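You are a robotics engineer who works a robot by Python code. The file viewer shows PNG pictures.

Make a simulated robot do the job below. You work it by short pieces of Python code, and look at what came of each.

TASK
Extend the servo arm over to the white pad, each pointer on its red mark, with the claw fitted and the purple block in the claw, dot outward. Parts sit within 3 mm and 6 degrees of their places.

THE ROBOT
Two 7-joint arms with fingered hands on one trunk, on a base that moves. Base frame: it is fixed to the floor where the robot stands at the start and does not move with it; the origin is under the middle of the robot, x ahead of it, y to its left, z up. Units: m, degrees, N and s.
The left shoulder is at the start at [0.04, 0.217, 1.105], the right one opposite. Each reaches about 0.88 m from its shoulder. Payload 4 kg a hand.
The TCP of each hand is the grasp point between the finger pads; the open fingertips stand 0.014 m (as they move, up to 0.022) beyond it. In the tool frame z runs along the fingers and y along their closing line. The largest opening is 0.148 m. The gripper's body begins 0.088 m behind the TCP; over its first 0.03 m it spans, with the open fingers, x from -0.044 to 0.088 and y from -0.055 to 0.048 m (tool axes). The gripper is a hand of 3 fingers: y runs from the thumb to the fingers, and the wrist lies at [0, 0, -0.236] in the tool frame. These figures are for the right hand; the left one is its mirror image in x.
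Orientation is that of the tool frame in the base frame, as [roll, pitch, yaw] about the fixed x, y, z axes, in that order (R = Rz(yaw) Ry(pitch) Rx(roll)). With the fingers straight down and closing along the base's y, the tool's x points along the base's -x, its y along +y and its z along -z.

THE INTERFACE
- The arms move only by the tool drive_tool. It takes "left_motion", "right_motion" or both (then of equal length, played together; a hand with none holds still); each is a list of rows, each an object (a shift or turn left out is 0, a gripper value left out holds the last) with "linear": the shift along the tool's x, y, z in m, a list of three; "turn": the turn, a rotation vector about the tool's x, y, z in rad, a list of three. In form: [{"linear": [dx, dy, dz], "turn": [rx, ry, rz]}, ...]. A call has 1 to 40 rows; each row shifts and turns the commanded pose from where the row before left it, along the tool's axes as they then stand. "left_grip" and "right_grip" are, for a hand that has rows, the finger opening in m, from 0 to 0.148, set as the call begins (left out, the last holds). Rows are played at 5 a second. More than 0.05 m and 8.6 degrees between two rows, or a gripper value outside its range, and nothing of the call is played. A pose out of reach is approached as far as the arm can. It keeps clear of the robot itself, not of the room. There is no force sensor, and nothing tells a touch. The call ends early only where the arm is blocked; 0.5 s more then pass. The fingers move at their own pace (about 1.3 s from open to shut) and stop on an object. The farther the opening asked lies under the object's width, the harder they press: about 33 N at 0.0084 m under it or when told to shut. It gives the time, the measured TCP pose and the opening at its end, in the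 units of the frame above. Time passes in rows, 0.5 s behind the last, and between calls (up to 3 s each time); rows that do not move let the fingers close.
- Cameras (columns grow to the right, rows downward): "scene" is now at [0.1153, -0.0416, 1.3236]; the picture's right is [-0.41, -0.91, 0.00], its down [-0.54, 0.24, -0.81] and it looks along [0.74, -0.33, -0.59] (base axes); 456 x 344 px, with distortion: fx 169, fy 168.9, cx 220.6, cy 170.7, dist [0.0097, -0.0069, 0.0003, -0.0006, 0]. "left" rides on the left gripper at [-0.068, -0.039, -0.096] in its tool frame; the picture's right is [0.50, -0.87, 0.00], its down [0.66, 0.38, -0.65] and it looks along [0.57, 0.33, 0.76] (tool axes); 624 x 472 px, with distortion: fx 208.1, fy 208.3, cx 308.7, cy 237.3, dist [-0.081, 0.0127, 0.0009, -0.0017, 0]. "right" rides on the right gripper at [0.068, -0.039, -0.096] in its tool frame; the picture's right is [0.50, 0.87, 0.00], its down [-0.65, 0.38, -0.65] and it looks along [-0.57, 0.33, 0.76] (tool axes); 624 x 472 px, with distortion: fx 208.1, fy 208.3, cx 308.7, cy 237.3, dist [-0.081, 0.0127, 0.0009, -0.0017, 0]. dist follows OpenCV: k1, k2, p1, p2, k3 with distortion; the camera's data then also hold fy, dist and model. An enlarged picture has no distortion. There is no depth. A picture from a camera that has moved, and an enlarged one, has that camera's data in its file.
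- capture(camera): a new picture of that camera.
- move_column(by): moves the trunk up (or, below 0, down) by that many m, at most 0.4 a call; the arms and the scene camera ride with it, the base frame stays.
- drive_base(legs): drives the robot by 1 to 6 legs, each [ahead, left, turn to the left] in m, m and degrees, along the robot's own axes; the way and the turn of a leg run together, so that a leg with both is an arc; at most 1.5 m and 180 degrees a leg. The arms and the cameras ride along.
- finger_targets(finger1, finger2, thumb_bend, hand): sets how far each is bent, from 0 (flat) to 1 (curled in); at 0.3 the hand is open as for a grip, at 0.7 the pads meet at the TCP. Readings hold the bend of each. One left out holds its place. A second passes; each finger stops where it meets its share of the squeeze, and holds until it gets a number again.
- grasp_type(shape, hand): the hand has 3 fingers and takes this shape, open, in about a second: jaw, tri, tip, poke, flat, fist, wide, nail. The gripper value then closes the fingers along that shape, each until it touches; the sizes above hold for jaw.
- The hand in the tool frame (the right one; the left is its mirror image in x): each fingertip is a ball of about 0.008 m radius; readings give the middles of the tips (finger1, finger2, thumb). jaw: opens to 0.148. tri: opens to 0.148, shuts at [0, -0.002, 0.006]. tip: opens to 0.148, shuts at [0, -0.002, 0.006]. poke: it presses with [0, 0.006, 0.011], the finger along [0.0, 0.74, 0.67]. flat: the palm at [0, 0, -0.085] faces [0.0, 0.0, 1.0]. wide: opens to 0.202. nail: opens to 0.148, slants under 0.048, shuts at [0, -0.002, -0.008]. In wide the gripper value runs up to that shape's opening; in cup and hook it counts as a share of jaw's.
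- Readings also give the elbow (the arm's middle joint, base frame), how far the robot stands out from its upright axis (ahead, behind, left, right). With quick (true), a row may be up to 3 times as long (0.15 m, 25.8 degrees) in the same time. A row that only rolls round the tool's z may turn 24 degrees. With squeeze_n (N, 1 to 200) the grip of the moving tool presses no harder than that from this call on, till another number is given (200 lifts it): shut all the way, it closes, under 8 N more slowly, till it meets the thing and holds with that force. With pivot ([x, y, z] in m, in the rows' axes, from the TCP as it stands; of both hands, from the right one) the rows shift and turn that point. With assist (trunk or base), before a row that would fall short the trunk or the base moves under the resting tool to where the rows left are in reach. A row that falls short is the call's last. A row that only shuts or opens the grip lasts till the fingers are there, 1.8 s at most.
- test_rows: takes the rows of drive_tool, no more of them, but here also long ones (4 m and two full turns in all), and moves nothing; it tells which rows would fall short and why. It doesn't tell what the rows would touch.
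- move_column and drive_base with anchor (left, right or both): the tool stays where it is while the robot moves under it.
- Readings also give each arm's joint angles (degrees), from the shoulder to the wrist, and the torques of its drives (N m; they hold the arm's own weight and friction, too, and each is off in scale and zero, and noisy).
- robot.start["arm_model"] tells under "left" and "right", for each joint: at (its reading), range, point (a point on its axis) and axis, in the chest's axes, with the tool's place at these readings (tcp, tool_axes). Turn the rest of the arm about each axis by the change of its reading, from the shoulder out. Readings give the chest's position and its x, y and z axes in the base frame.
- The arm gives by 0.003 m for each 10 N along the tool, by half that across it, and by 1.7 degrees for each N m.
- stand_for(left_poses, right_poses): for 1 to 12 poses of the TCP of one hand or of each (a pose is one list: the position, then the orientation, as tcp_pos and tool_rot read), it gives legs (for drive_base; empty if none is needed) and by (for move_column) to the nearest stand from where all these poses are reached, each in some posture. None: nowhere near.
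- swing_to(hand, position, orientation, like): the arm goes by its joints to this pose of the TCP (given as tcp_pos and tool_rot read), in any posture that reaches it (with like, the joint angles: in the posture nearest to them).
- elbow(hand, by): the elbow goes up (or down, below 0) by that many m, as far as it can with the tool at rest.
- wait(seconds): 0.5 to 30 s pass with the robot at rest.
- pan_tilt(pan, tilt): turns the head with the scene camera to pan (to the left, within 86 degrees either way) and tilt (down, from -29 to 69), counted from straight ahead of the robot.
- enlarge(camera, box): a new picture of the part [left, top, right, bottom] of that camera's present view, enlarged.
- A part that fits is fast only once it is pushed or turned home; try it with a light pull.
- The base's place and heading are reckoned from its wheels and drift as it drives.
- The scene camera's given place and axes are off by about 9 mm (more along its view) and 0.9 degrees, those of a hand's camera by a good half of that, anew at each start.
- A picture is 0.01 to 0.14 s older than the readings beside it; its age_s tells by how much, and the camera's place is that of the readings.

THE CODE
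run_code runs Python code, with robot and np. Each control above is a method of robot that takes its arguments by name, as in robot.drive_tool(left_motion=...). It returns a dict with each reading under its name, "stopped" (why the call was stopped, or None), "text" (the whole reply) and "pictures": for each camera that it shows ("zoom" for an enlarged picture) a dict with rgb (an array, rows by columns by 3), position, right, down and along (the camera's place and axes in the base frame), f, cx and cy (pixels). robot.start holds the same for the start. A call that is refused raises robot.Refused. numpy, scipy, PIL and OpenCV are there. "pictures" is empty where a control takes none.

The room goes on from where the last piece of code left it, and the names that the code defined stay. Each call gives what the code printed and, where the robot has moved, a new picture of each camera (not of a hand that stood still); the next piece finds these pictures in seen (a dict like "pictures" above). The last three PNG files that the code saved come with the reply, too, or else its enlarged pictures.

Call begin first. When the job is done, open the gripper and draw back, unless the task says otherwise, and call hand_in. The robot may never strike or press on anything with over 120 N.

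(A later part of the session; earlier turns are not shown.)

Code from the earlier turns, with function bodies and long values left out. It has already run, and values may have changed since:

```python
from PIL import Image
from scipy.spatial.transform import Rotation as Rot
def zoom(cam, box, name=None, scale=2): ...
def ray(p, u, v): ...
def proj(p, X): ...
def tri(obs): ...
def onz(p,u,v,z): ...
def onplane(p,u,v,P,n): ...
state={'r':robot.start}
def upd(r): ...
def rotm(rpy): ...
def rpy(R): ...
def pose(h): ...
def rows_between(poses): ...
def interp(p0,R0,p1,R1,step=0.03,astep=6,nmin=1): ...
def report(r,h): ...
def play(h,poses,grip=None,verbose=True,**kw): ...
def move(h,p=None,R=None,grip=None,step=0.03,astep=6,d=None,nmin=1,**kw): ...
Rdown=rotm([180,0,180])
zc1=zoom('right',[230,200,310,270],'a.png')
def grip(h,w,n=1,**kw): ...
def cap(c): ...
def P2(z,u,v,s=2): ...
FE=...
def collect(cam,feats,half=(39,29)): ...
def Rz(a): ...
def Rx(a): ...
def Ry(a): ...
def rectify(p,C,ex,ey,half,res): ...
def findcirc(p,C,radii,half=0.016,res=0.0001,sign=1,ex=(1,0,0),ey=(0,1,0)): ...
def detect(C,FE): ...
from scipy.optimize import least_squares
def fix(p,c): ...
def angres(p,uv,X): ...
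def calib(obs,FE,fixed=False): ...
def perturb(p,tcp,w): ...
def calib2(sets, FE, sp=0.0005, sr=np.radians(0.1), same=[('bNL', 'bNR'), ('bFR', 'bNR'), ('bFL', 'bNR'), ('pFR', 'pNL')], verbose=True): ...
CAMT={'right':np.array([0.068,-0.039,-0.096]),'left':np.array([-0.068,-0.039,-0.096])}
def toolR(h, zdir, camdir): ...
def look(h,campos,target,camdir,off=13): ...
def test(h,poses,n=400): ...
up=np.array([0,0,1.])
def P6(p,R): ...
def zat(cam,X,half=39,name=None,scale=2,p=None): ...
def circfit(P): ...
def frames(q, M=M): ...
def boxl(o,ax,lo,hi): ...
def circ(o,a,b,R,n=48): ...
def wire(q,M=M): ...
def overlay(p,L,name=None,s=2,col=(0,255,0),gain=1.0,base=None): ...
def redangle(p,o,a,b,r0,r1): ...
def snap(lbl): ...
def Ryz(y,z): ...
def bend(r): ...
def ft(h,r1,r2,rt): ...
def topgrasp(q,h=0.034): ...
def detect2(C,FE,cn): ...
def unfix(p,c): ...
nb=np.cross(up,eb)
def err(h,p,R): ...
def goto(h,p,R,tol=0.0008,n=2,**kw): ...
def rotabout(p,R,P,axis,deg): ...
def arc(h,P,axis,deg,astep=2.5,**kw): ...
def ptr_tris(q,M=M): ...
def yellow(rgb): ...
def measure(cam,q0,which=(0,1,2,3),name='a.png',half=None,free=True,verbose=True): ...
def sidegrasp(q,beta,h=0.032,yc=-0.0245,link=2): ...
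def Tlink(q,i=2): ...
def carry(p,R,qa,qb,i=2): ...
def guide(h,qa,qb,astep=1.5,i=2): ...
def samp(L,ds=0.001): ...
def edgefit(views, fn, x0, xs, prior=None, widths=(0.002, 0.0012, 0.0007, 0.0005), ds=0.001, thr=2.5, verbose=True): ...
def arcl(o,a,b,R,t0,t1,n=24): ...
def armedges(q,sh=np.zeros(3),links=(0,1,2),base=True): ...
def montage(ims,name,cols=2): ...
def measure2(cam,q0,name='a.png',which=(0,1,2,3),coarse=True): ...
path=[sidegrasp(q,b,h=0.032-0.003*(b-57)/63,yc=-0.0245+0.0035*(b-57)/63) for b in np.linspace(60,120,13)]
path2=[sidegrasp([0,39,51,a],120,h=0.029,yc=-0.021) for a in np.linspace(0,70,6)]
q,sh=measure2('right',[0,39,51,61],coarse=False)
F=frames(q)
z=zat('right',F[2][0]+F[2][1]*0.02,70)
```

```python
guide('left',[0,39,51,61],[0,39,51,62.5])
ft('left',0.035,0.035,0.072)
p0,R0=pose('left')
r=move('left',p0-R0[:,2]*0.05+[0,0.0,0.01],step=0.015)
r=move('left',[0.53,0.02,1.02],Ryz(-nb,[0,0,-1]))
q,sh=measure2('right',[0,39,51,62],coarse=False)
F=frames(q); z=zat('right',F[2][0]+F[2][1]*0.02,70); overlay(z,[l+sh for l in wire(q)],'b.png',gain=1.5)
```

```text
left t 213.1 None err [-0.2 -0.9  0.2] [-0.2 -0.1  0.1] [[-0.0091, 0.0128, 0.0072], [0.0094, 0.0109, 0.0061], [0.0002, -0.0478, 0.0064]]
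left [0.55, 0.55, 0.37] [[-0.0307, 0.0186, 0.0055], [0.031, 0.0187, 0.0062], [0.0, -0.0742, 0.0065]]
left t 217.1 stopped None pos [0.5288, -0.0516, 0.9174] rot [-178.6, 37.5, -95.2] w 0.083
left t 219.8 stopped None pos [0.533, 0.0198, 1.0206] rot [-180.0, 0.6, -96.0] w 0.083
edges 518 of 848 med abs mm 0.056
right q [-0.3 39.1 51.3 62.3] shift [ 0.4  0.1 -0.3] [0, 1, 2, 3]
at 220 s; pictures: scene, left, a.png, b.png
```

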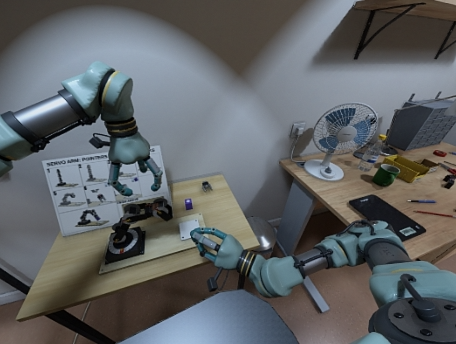

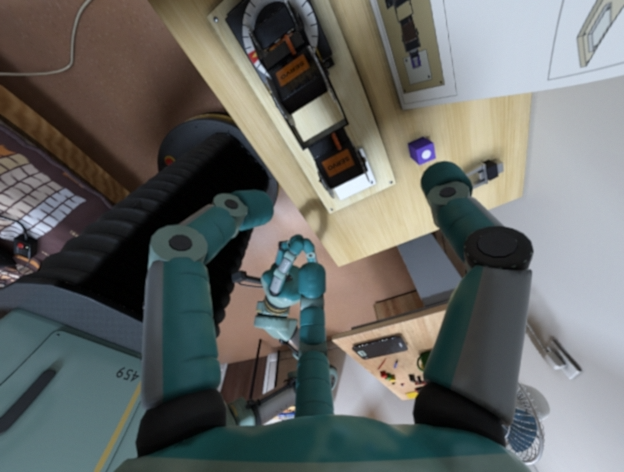

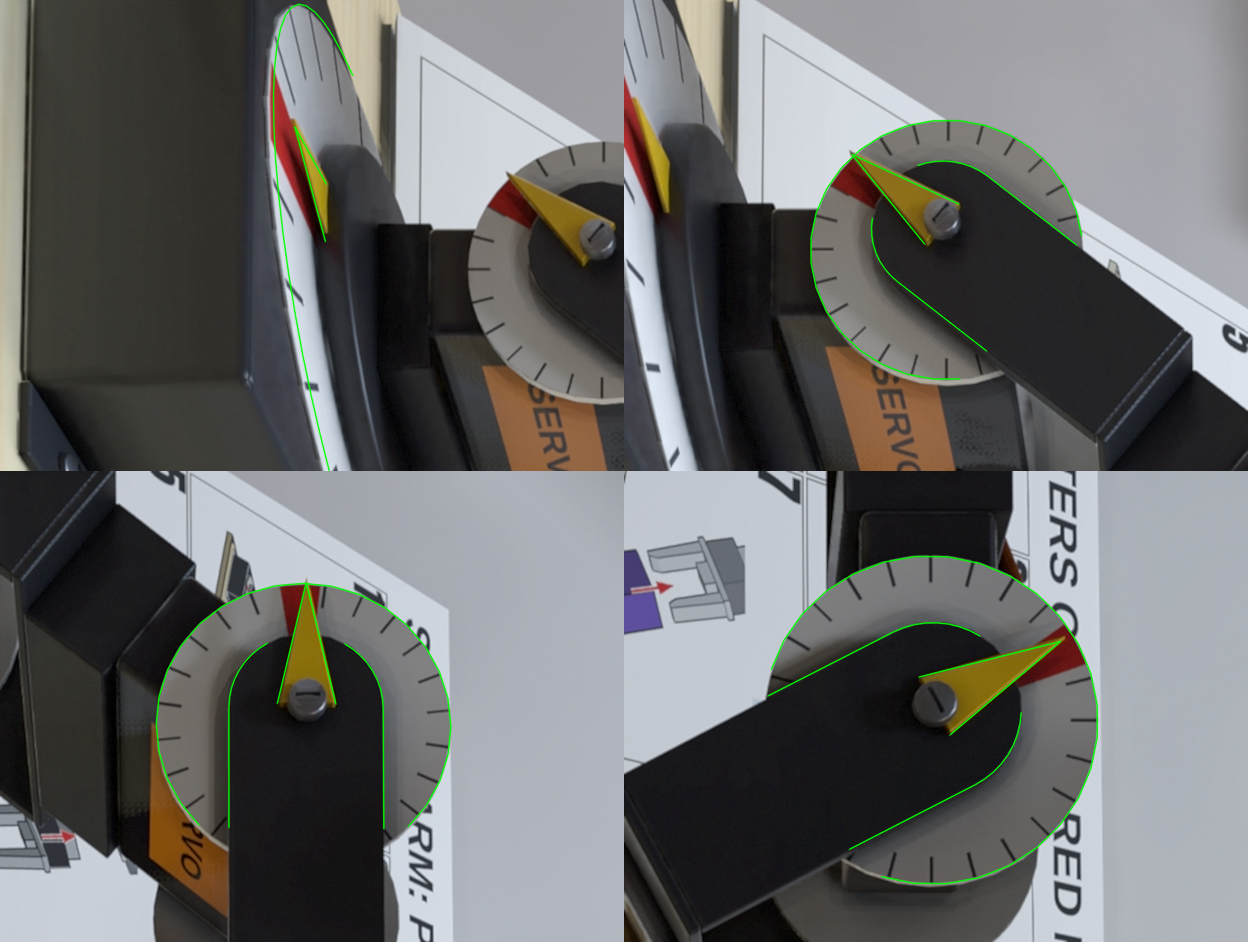

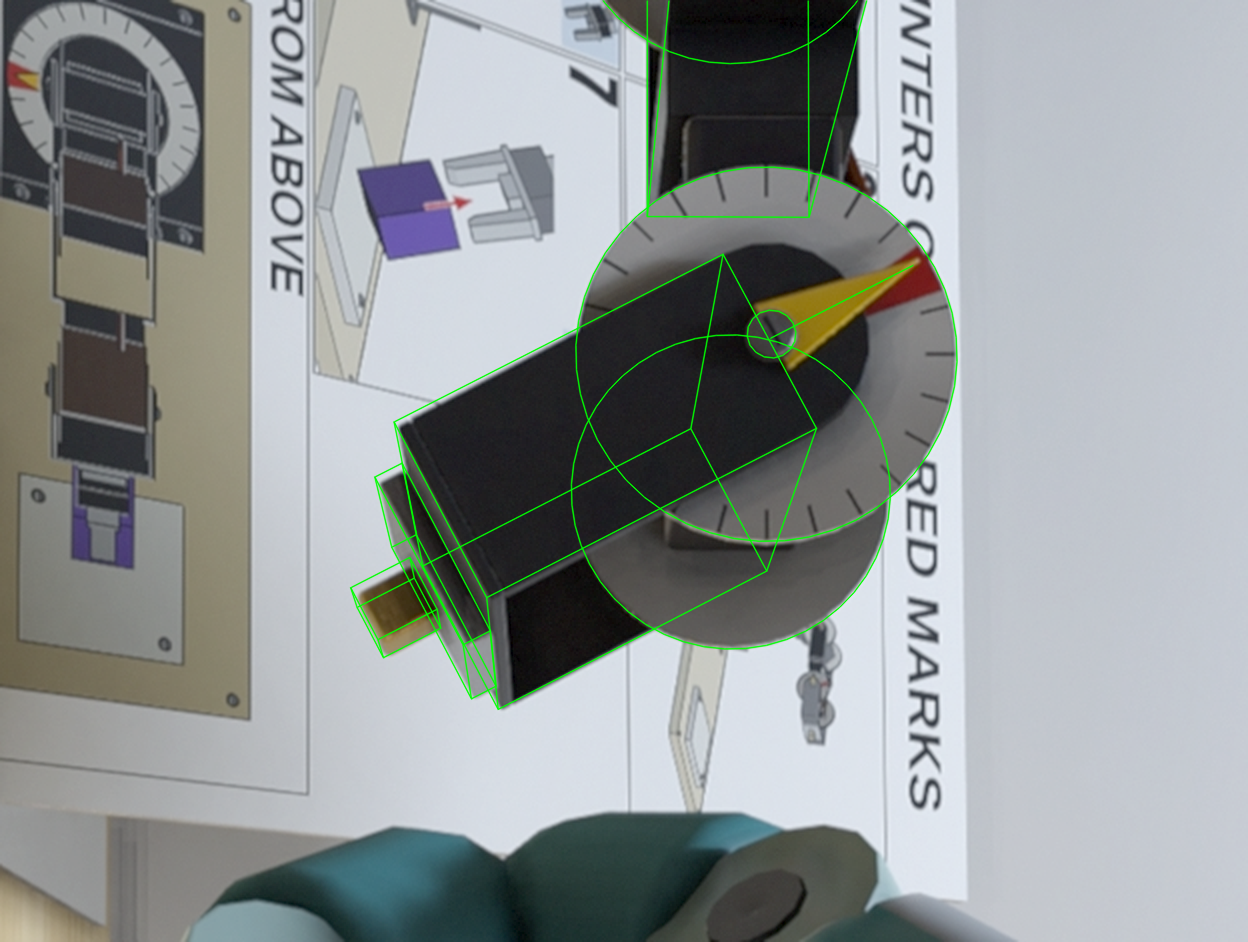

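```python
QN=q.copy()
r=move('left',[0.44,0.22,1.10])
r=move('right',[0.42,-0.20,0.95])
Rp=toolR('right',-up,[0.5,-0.866,0])
test('right',[(np.array([0.45,-0.25,0.93]),Rp)])
test('right',[(np.array([0.45,-0.25,0.93]),Rdown)])
print(state['r']['right_joint angles'])
print(onz(fix(cap('scene'),'scene'),243,291,0.95),onz(fix(cap('scene'),'scene'),243,291,0.85))
```

```text
left t 222.6 stopped None pos [0.4406, 0.2222, 1.0967] rot [179.8, 0.1, -96.1] w 0.083
right t 224.1 stopped None pos [0.4238, -0.2028, 0.9517] rot [89.7, -30.0, 126.6] w 0.0003
every row is in reach
right hand would fall short: row 1 (row 1: joint 3, 5 at its end (1 is at the shoulder); short by 0.044 m and 88.0 degrees; another posture of the arm reaches the last pose; with assist the robot looks for a place from which the rows are in reach)
[45.3, 81.1, -83.5, 142.9, 108.3, 39.5, -39.6]
[ 0.2202 -0.1254  0.95  ] [ 0.247 -0.15   0.85 ]
at 224 s; pictures: scene, right, left
```

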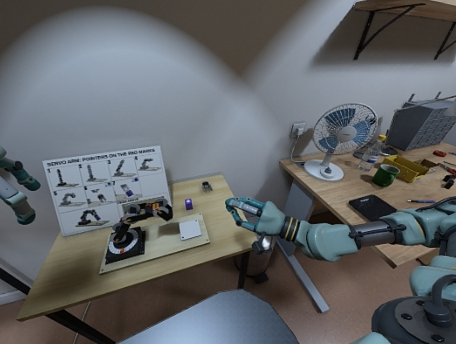

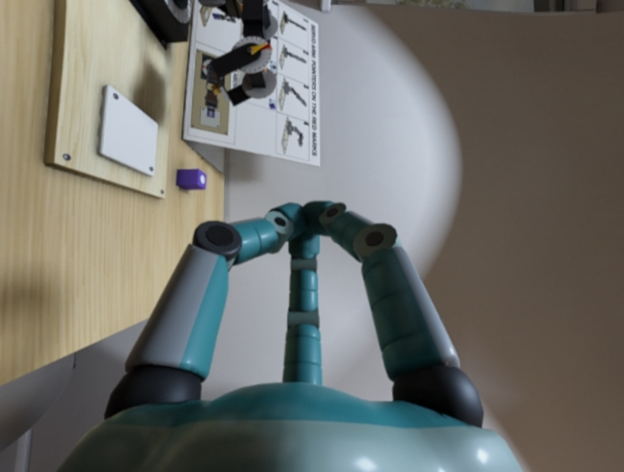

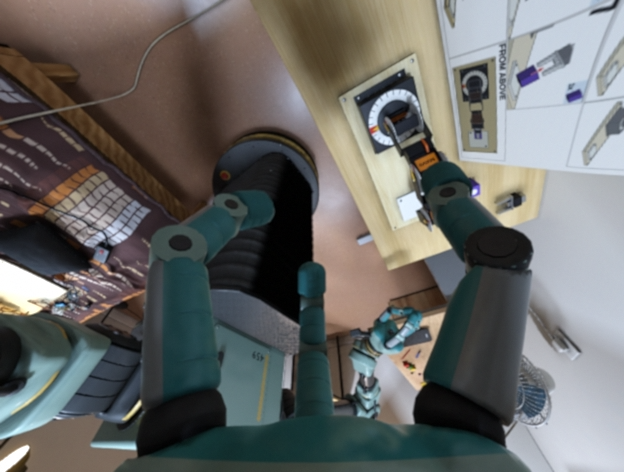

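```python
Rp=toolR('right',-up,[1,0,0])
test('right',[(np.array([0.50,-0.27,0.93]),Rp)])
r=move('right',[0.50,-0.27,0.93],Rp); print(r['right_joint angles'],r['right_elbow'])
r=upd(robot.drive_base(legs=[[0.08,0,0]])); print(r['text'])
```

```text
right hand would fall short: row 1 (row 1: joint 4 at its end (1 is at the shoulder); short by 0.1 m and 140.0 degrees; another posture of the arm reaches the last pose; with assist the robot looks for a place from which the rows are in reach)
right t 225.0 stopped None pos [0.4262, -0.206, 0.9488] rot [91.1, -33.0, 123.4] w 0.0003
[45.6, 80.5, -83.8, 143.9, 113.0, 42.5, -42.8] [0.1065, -0.5734, 1.0457]
time_s: 226.9
left_tcp_pos: [0.5182, 0.2222, 1.0965]
left_tool_rot: [179.8, 0.1, -96.0]
left_width: 0.083
left_shape: fingers
left_bend: [0.55, 0.55, 0.37]
left_fingertips: [[-0.0307, 0.0186, 0.0055], [0.031, 0.0187, 0.0062], [0.0, -0.0742, 0.0065]]
left_joint angles: [113.4, 42.6, -80.1, 101.7, -123.4, 143.8, 2.1]
left_joint torques: [13.58, -6.74, 9.69, -1.82, -0.71, -0.2, -0.41]
left_elbow: [0.3827, 0.4431, 1.225]
right_tcp_pos: [0.505, -0.206, 0.9499]
right_tool_rot: [91.0, -32.9, 123.5]
right_width: 0.0003
right_shape: jaw
right_bend: [0.71, 0.71, 0.71]
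right_fingertips: [[0.0051, 0.0029, 0.0056], [-0.0053, 0.0035, 0.0058], [0.0001, -0.006, 0.005]]
right_joint angles: [45.6, 80.6, -83.8, 144.1, 113.1, 42.5, -42.9]
right_joint torques: [6.46, 7.66, 5.71, 2.76, -0.38, 0.06, 0.08]
right_elbow: [0.1855, -0.5729, 1.0446]
trunk travel left (down, up): [-0.275, 0.231]
robot x, y, heading: [0.0816, -0.0009, -0.2]
stands out: [0.523, 0.276, 0.512, 0.638]
chest position: [0.0828, -0.0, 1.1049]
chest axes: [[1.0, 0.0013, -0.0025], [-0.0013, 1.0, 0.0006], [0.0025, -0.0006, 1.0]]
head pan, tilt: [-24.3, 35.7]
at 227 s; pictures: scene, right, left
```

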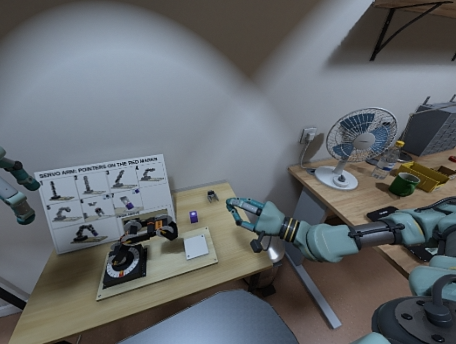

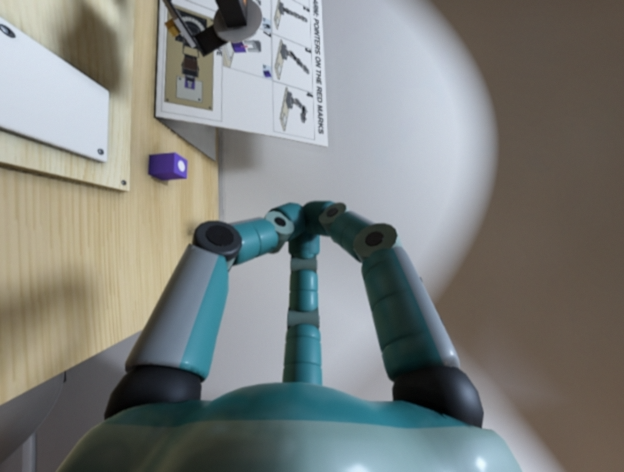

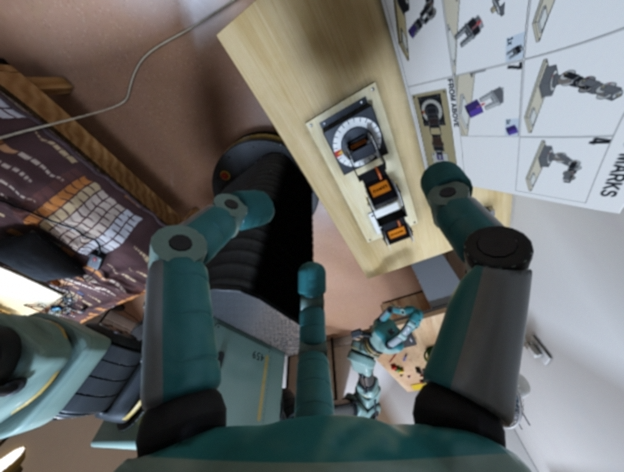

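```python
AM=robot.start['arm_model']
def fk(h,qd):
    m=AM[h]; R=np.eye(3); t=np.zeros(3); P=[]
    for i in range(7):
        a=np.array(m['axis'][i]);a/=np.linalg.norm(a); p=np.array(m['point'][i]); P.append(R@p+t)
        Q=Rot.from_rotvec(a*np.radians(qd[i]-m['at'][i])).as_matrix()
        t=t+R@(p-Q@p); R=R@Q
    return R@np.array(m['tcp'])+t,R@np.array(m['tool_axes']).T,np.array(P)
def chest(dx=0,dz=0):
    r=state['r']; return np.array(r['chest position'])+[dx,0,dz],np.array(r['chest axes']).T
def fkw(h,qd,**k):
    c,Rc=chest(**k); p,R,P=fk(h,qd); return c+Rc@p,Rc@R,c+P@Rc.T
print(fkw('right',state['r']['right_joint angles'])[:2],pose('right'))
def ik(h,p,R,q0,**k):
    lo,hi=np.array(AM[h]['range']).T
    def f(q):
        a,B,_=fkw(h,q,**k); return np.r_[(a-p)*1000,np.degrees(Rot.from_matrix(B@R.T).as_rotvec()),(q-q0)*0.002]
    s=least_squares(f,np.clip(q0,lo+1,hi-1),bounds=(lo,hi),max_nfev=60); return s.x,np.linalg.norm(s.fun[:6]),np.minimum(s.x-lo,hi-s.x).min()
def postures(h,p,R,n=12,**k):
    lo,hi=np.array(AM[h]['range']).T; out=[]; rng=np.random.default_rng(0)
    for i in range(n):
        q0=np.r_[70,45,-80,90,rng.uniform(-150,150),rng.uniform(-150,150),rng.uniform(-150,150)]
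        q,e,m=ik(h,p,R,q0,**k)
        if e<2 and not any(np.abs(q-o[0]).max()<40 for o in out): out.append((q,m))
    for q,m in out: print('   ',np.round(q),'margin',round(m),'elbow',np.round(fkw(h,q,**k)[2][3],2))
    return out
def reach(h,poses):
    P=[pose(h)]+list(poses); rows=rows_between(P)
    if len(rows)>40:
        idx=np.unique(np.r_[np.round(np.linspace(0,len(P)-1,40))]).astype(int); rows=rows_between([P[i] for i in idx])
    t=robot.test_rows(**{h+'_motion':rows})['text'].split('\n')[0]
    if 'every row is in reach' not in t: raise RuntimeError(t)
_play=play
def play(h,poses,grip=None,verbose=True,check=True,**kw):
    if check: reach(h,poses)
    return _play(h,poses,grip,verbose,**kw)
o3,u3,v3,n3=frames(QN)[2]
print('claw pick'); postures('right',np.array([0.735,-0.24,0.74]),toolR('right',-up,[1,0,0]))
print('claw ins'); postures('right',o3+u3*0.075,toolR('right',n3,-u3))
print('claw ins, base back'); postures('right',o3+u3*0.075,toolR('right',n3,-u3),dx=-0.08)
```

```text
(array([ 0.5006, -0.2033,  0.9531]), array([[-0.4671,  0.3113,  0.8277],
       [ 0.6995, -0.4425,  0.5612],
       [ 0.5409,  0.841 , -0.0111]])) (array([ 0.505 , -0.206 ,  0.9499]), array([[-0.4634,  0.3143,  0.8285],
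       [ 0.7001, -0.4432,  0.5598],
       [ 0.5432,  0.8395, -0.0147]]))
claw pick
    [  78.   18.  -91.   36. -121.   94.  -70.] margin 34 elbow [ 0.47 -0.3   1.03]
    [ 64.   9. -23.  36. 164. 119. -94.] margin 0 elbow [ 0.46 -0.26  0.97]
    [  74.   17.  -75.   36.  104. -100.  169.] margin 3 elbow [ 0.46 -0.3   1.02]
    [  88.   14. -132.   36.  -76.   77.  -67.] margin 15 elbow [ 0.48 -0.28  1.08]
claw ins
    [  45.   16. -101.  116.    7. -144. -120.] margin 20 elbow [ 0.37 -0.29  0.85]
    [-11. -10. -32. 116. -63. -43. 157.] margin 13 elbow [ 0.08 -0.14  0.75]
    [ 24.  16. -77. 116.  83. 109. -46.] margin 28 elbow [ 0.27 -0.29  0.78]
    [  12.   12.  -63.  116.  -40.  -90. -172.] margin 0 elbow [ 0.21 -0.26  0.75]
claw ins, base back
    [  47.   17.  -93.  105.   -3. -120. -133.] margin 39 elbow [ 0.3  -0.29  0.86]
    [  5.  -5. -34. 105. -54. -52. 164.] margin 8 elbow [ 0.09 -0.17  0.75]
    [ 36.  16. -79. 105.  96. 105. -36.] margin 39 elbow [ 0.25 -0.29  0.82]
at 227 s; pictures: none, as the robot has not moved
```

```python
p0,R0=pose('right')
Rmid=toolR('right',[1,0.1,-0.6],[0,0.3,1])
cands={'A':[(np.array([0.62,-0.22,0.95]),R0),(np.array([0.68,-0.25,0.92]),Rmid),(np.array([0.68,-0.26,0.88]),Rp)],
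       'B':[(np.array([0.62,-0.22,0.95]),R0),(np.array([0.68,-0.26,0.88]),Rp)]}
for k,v in cands.items(): test('right',v)
```

```text
right hand would fall short: row 2, 3 (row 2: joint 3, 5 at its end (1 is at the shoulder); short by 0.007 m and 9.0 degrees; another posture of the arm reaches the last pose; with assist the robot looks for a place from which the rows are in reach)
right hand would fall short: row 2 (row 2: joint 3, 5 at its end (1 is at the shoulder); short by 0.063 m and 88.0 degrees; another posture of the arm reaches the last pose; with assist the robot looks for a place from which the rows are in reach)
at 227 s; pictures: scene
```

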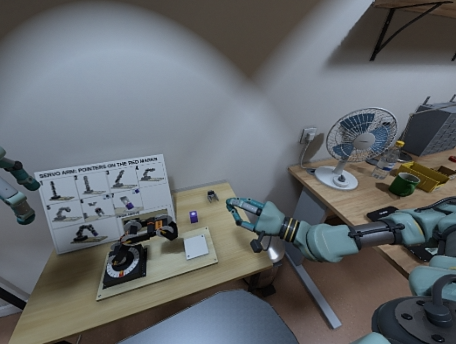

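```python
def jpath(h,qs,step=4):
    out=[]
    for a,b in zip(qs[:-1],qs[1:]):
        a=np.array(a,float);b=np.array(b,float); n=int(np.ceil(np.abs(b-a).max()/step))
        out+=[a+(b-a)*i/n for i in range(1,n+1)]
    return out
def showpath(h,Q,every=6):
    for q in Q[::every]+[Q[-1]]:
        p,R,P=fkw(h,q); print(np.round(q),'tcp',np.round(p,2),'cam',np.round(p+R@CAMT[h],2),'wrist',np.round(P[5],2),'elb',np.round(P[3],2))
qc=np.array(state['r']['right_joint angles'])
qt,e,m=ik('right',np.array([0.66,-0.28,0.92]),Rp,np.array([85,35,-80,70,-121,110,-70.])); print(qt,e,m)
Q=jpath('right',[qc,qt]); showpath('right',Q)
```

```text
[  93.3907   38.9444  -86.733    75.4814 -128.5754  118.1706  -63.1168] 7.814941022210151e-05 35.42463807916678
[ 46.  80. -84. 143. 109.  44. -43.] tcp [ 0.51 -0.2   0.96] cam [ 0.38 -0.19  0.96] wrist [ 0.31 -0.34  0.95] elb [ 0.19 -0.57  1.04]
[ 51.  76. -84. 136.  85.  51. -45.] tcp [ 0.53 -0.2   1.03] cam [ 0.42 -0.19  0.97] wrist [ 0.35 -0.34  0.95] elb [ 0.21 -0.56  1.03]
[ 56.  72. -84. 129.  62.  59. -47.] tcp [ 0.52 -0.19  1.09] cam [ 0.45 -0.19  0.98] wrist [ 0.39 -0.33  0.95] elb [ 0.24 -0.55  1.03]
[ 60.  68. -85. 123.  38.  66. -49.] tcp [ 0.49 -0.17  1.12] cam [ 0.47 -0.18  0.99] wrist [ 0.44 -0.33  0.96] elb [ 0.27 -0.54  1.03]
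[ 65.  64. -85. 116.  14.  74. -51.] tcp [ 0.45 -0.14  1.11] cam [ 0.48 -0.17  0.99] wrist [ 0.48 -0.33  0.97] elb [ 0.29 -0.53  1.03]
[ 70.  59. -85. 109. -10.  81. -53.] tcp [ 0.43 -0.12  1.07] cam [ 0.5  -0.16  0.98] wrist [ 0.51 -0.32  0.99] elb [ 0.32 -0.51  1.04]
[ 75.  55. -86. 102. -33.  88. -55.] tcp [ 0.43 -0.11  1.02] cam [ 0.53 -0.16  0.97] wrist [ 0.55 -0.32  1.01] elb [ 0.34 -0.5   1.05]
[ 79.  51. -86.  96. -57.  96. -57.] tcp [ 0.46 -0.13  0.95] cam [ 0.57 -0.18  0.95] wrist [ 0.59 -0.31  1.04] elb [ 0.37 -0.48  1.06]
[ 84.  47. -86.  89. -81. 103. -59.] tcp [ 0.52 -0.16  0.91] cam [ 0.63 -0.2   0.95] wrist [ 0.61 -0.3   1.08] elb [ 0.39 -0.46  1.08]
[  89.   43.  -86.   82. -105.  111.  -61.] tcp [ 0.59 -0.22  0.9 ] cam [ 0.69 -0.24  0.97] wrist [ 0.64 -0.29  1.11] elb [ 0.41 -0.44  1.1 ]
[  93.   39.  -87.   75. -129.  118.  -63.] tcp [ 0.66 -0.28  0.92] cam [ 0.74 -0.28  1.02] wrist [ 0.66 -0.28  1.16] elb [ 0.42 -0.42  1.13]
[  93.   39.  -87.   75. -129.  118.  -63.] tcp [ 0.66 -0.28  0.92] cam [ 0.74 -0.28  1.02] wrist [ 0.66 -0.28  1.16] elb [ 0.42 -0.42  1.13]
at 227 s; pictures: none, as the robot has not moved
```

```python
def swing(h,p,R,like):
    r=upd(robot.swing_to(hand=h,position=[float(x) for x in p],orientation=[float(x) for x in rpy(R)],like=[float(x) for x in like])); report(r,h); print(r[h+'_joint angles']); return r
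swing('right',[0.66,-0.28,0.92],Rp,qt)
grip('right',0.148,n=6)
def relocate(cam,keys=None,show=None):
    F={k:v for k,v in FE.items() if keys is None or k in keys}
    c=collect(cam,F,half=(28,21) if cam=='scene' else (39,29)); obs,t=detect2([c],F,cam)
    if show: Image.fromarray(t).save(show)
    d={k:onz(fix(z,cam),*uv,FE[k][2])-FE[k] for vi,k,z,uv in obs}
    print(cam,{k:np.round(v[:2]*1000,1) for k,v in d.items()}); return d
d1=relocate('right');d2=relocate('scene');d3=relocate('left',show='a.png')
```

```text
right t 233.8 stopped None pos [0.6598, -0.2801, 0.9198] rot [-179.9, 0.1, -29.6] w 0.0003
[93.5, 39.9, -87.4, 77.9, -127.5, 116.7, -61.1]
right {'bNR': array([ 2.2, -1.7]), 'bFR': array([ 2.2, -1.8]), 'pFR': array([ 2.1, -1.7]), 'pNL': array([ 2.1, -1.5]), 'dot': array([ 2.1, -1.7])}
scene {'bNR': array([0.3, 0. ]), 'bFR': array([ 0.5, -0.3]), 'pFR': array([ 0.6, -0.1]), 'pNL': array([0.6, 0.3]), 'bNL': array([1.1, 0.9]), 'dot': array([ 0.7, -0.4])}
left {'bNR': array([2. , 1.8]), 'bFR': array([2. , 1.5]), 'pNL': array([1.8, 1.6]), 'bNL': array([2.4, 1.3]), 'bFL': array([2.1, 1.1])}
at 236 s; pictures: scene, right, a.png
```

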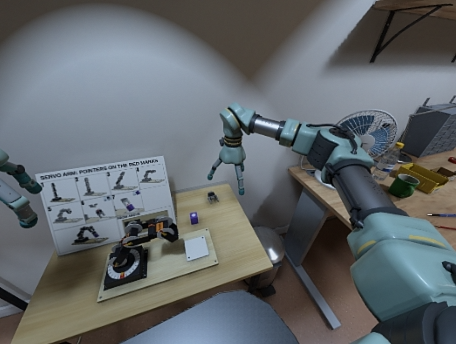

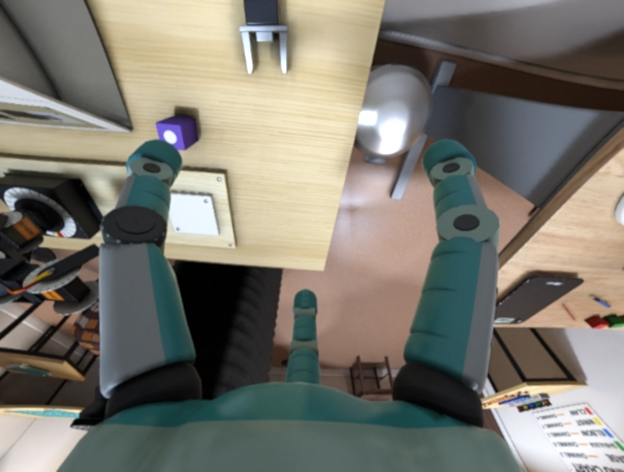

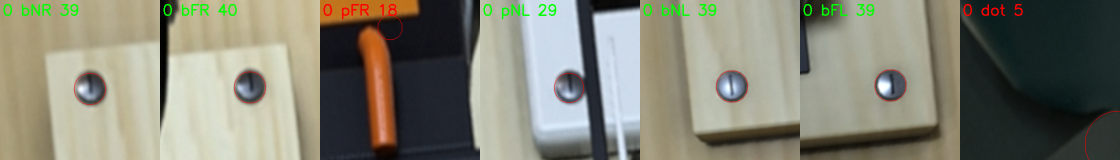

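```python
zw=fix(zoom('right',[370,0,624,190],'a.png'),'right')
zc2=fix(zoom('right',[215,0,315,80],'b.png'),'right')
zw2=fix(zoom('scene',[160,150,310,290],'c.png'),'scene')
```

```text
at 236 s; pictures: a.png, b.png, c.png
```

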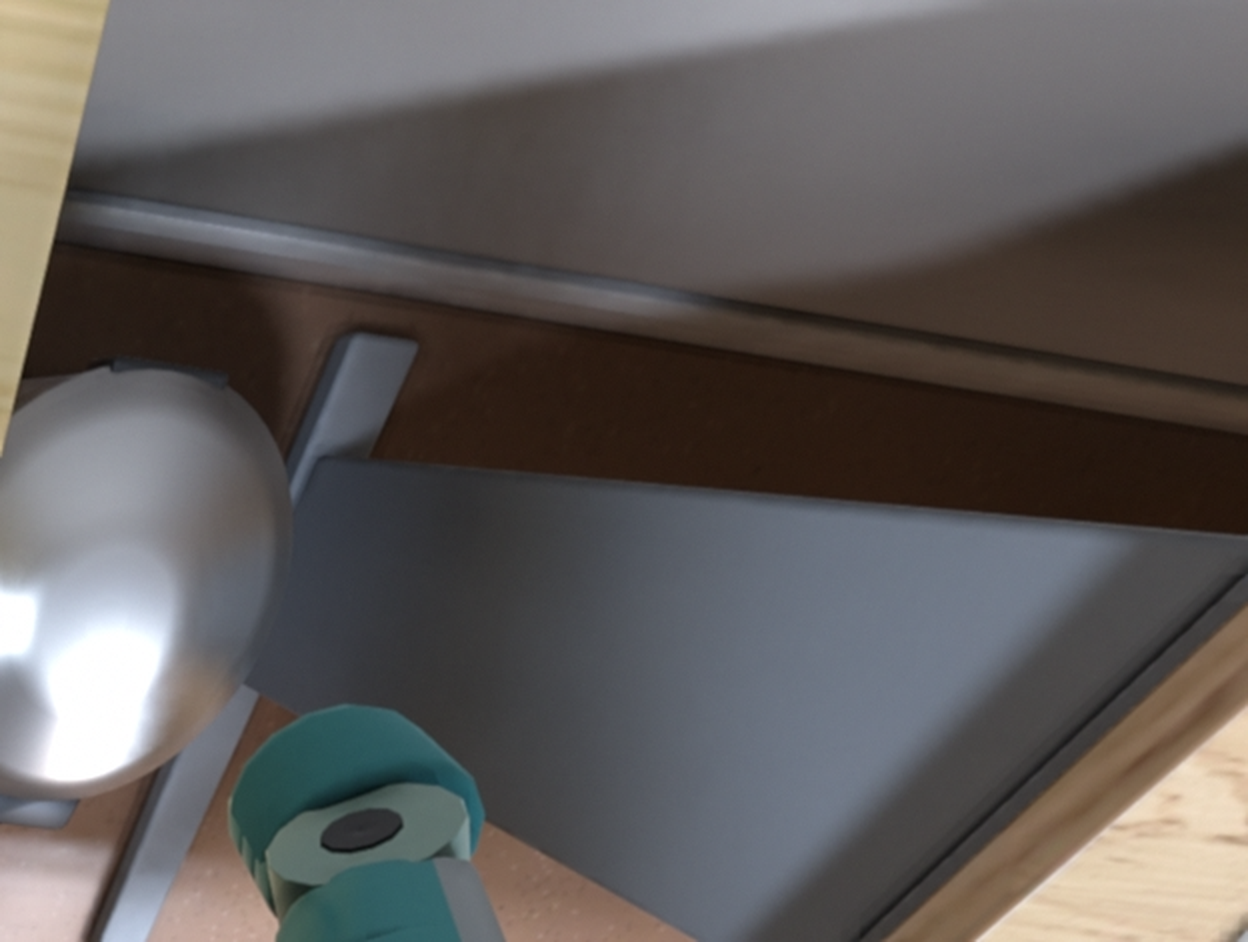

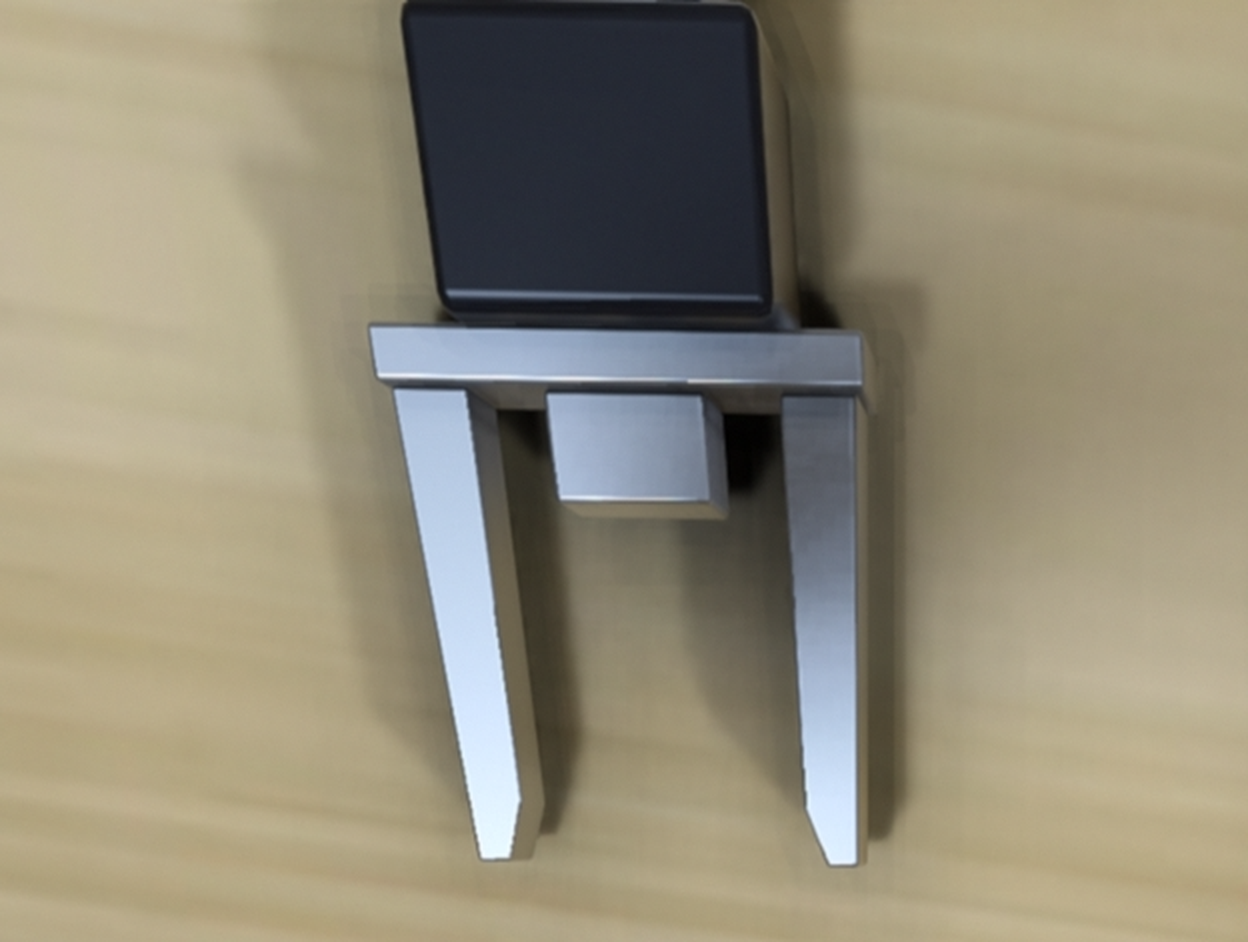

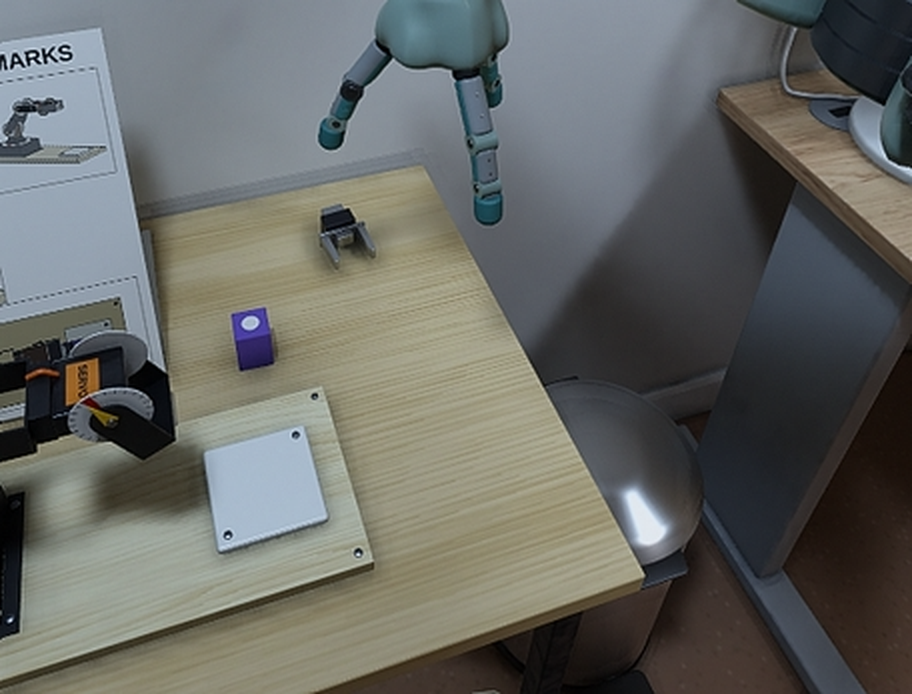

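```python
w1=onz(*P2(zw,60,243),0); w2=onz(*P2(zw,1240,437),0); print('skirting foot',w1,w2, onz(*P2(zw2,680,420),0))
print('table far edge',onz(*P2(zw2,425,167),0.722),onz(*P2(zw2,150,218),0.722),'near corner',onz(*P2(zw2,643,577),0.722))
zc1f=fix(zc1,'right'); zc1f['position']=zc1f['position']+[0.002,-0.0015,0]
cp={'plateL':[(zc1f,773,577),(zc2,377,379)],'plateR':[(zc1f,443,443),(zc2,862,386)],'bumpL':[(zc1f,692,485),(zc2,560,499)],'bumpR':[(zc1f,585,441),(zc2,708,501)],
'jawLo':[(zc1f,877,380),(zc2,481,858)],'jawRo':[(zc1f,576,249),(zc2,856,865)],'bodyL':[(zc1f,650,680),(zc2,403,3)],'bodyR':[(zc1f,438,596),(zc2,755,6)]}
for k,o in cp.items(): print(k,*tri([P2(*a) for a in o]))
```

```text
skirting foot [ 0.843  -0.5434  0.    ] [ 0.722  -1.6619  0.    ] [ 0.8017 -0.8754  0.    ]
table far edge [ 0.8467 -0.3661  0.722 ] [ 0.8853 -0.0669  0.722 ] near corner [ 0.3878 -0.3134  0.722 ]
plateL [ 0.7729 -0.2157  0.7409] [0.0004, 0.0004]
plateR [ 0.7726 -0.2629  0.7414] [0.0002, 0.0002]
bumpL [ 0.7649 -0.2316  0.7392] [0.0001, 0.0001]
bumpR [ 0.7648 -0.2467  0.7394] [0.0002, 0.0002]
jawLo [ 0.737  -0.2182  0.7392] [0.0002, 0.0002]
jawRo [ 0.7366 -0.2596  0.74  ] [0.0001, 0.0001]
bodyL [ 0.7953 -0.2238  0.7448] [0.0, 0.0]
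bodyR [ 0.7953 -0.2548  0.7444] [0.0002, 0.0002]
at 236 s; pictures: none, as the robot has not moved
```

```python
Rk=toolR('right',-up,[-0.5,-0.866,0]); print(rpy(Rk))
r=move('right',[0.62,-0.26,0.90],Rz(-60)@Rp)
r=move('right',[0.62,-0.26,0.90],Rk); print(r['right_joint angles'])
r=move('left',d=[-0.05,0,0])
r=upd(robot.drive_base(legs=[[0.055,0,0]])); print(r['stopped'],r['robot x, y, heading'])
VC=[]
r=move('right',[0.76,-0.24,0.81],Rk)
VC.append(zat('right',[0.772,-0.239,0.735],60,'a.png'))
d1=relocate('right')
r=move('right',[0.77,-0.20,0.80],Rz(50)@Rk)
VC.append(zat('right',[0.772,-0.239,0.735],70,'b.png'))
r=move('right',[0.75,-0.26,0.80],Rz(-70)@Rk)
VC.append(zat('right',[0.772,-0.239,0.735],60,'c.png'))
```

```text
[ 180.        0.     -150.0015]
right t 238.6 stopped None pos [0.6209, -0.2602, 0.8993] rot [179.7, -0.1, -90.1] w 0.1479
right t 241.2 stopped None pos [0.6188, -0.2589, 0.9011] rot [179.9, 0.3, -149.9] w 0.1479
[82.5, 42.2, -72.0, 91.4, -141.7, 128.6, 61.5]
left t 242.2 stopped None pos [0.4683, 0.2205, 1.0968] rot [179.9, 0.1, -96.0] w 0.083
None [0.1366, -0.0001, 0.1]
right t 245.5 stopped None pos [0.7572, -0.2395, 0.8101] rot [179.9, 0.1, -149.9] w 0.1479
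right {'bFR': array([ 1.8, -0.6]), 'pFR': array([ 1.7, -0.5]), 'pNL': array([ 1.6, -0.4])}
right t 247.8 stopped None pos [0.7739, -0.1989, 0.8006] rot [179.8, -0.3, -100.2] w 0.1479
right t 252.3 stopped None pos [0.7486, -0.2624, 0.7999] rot [179.8, 0.2, 139.9] w 0.1479
at 252 s; pictures: scene, right, left, a.png, b.png, c.png
```

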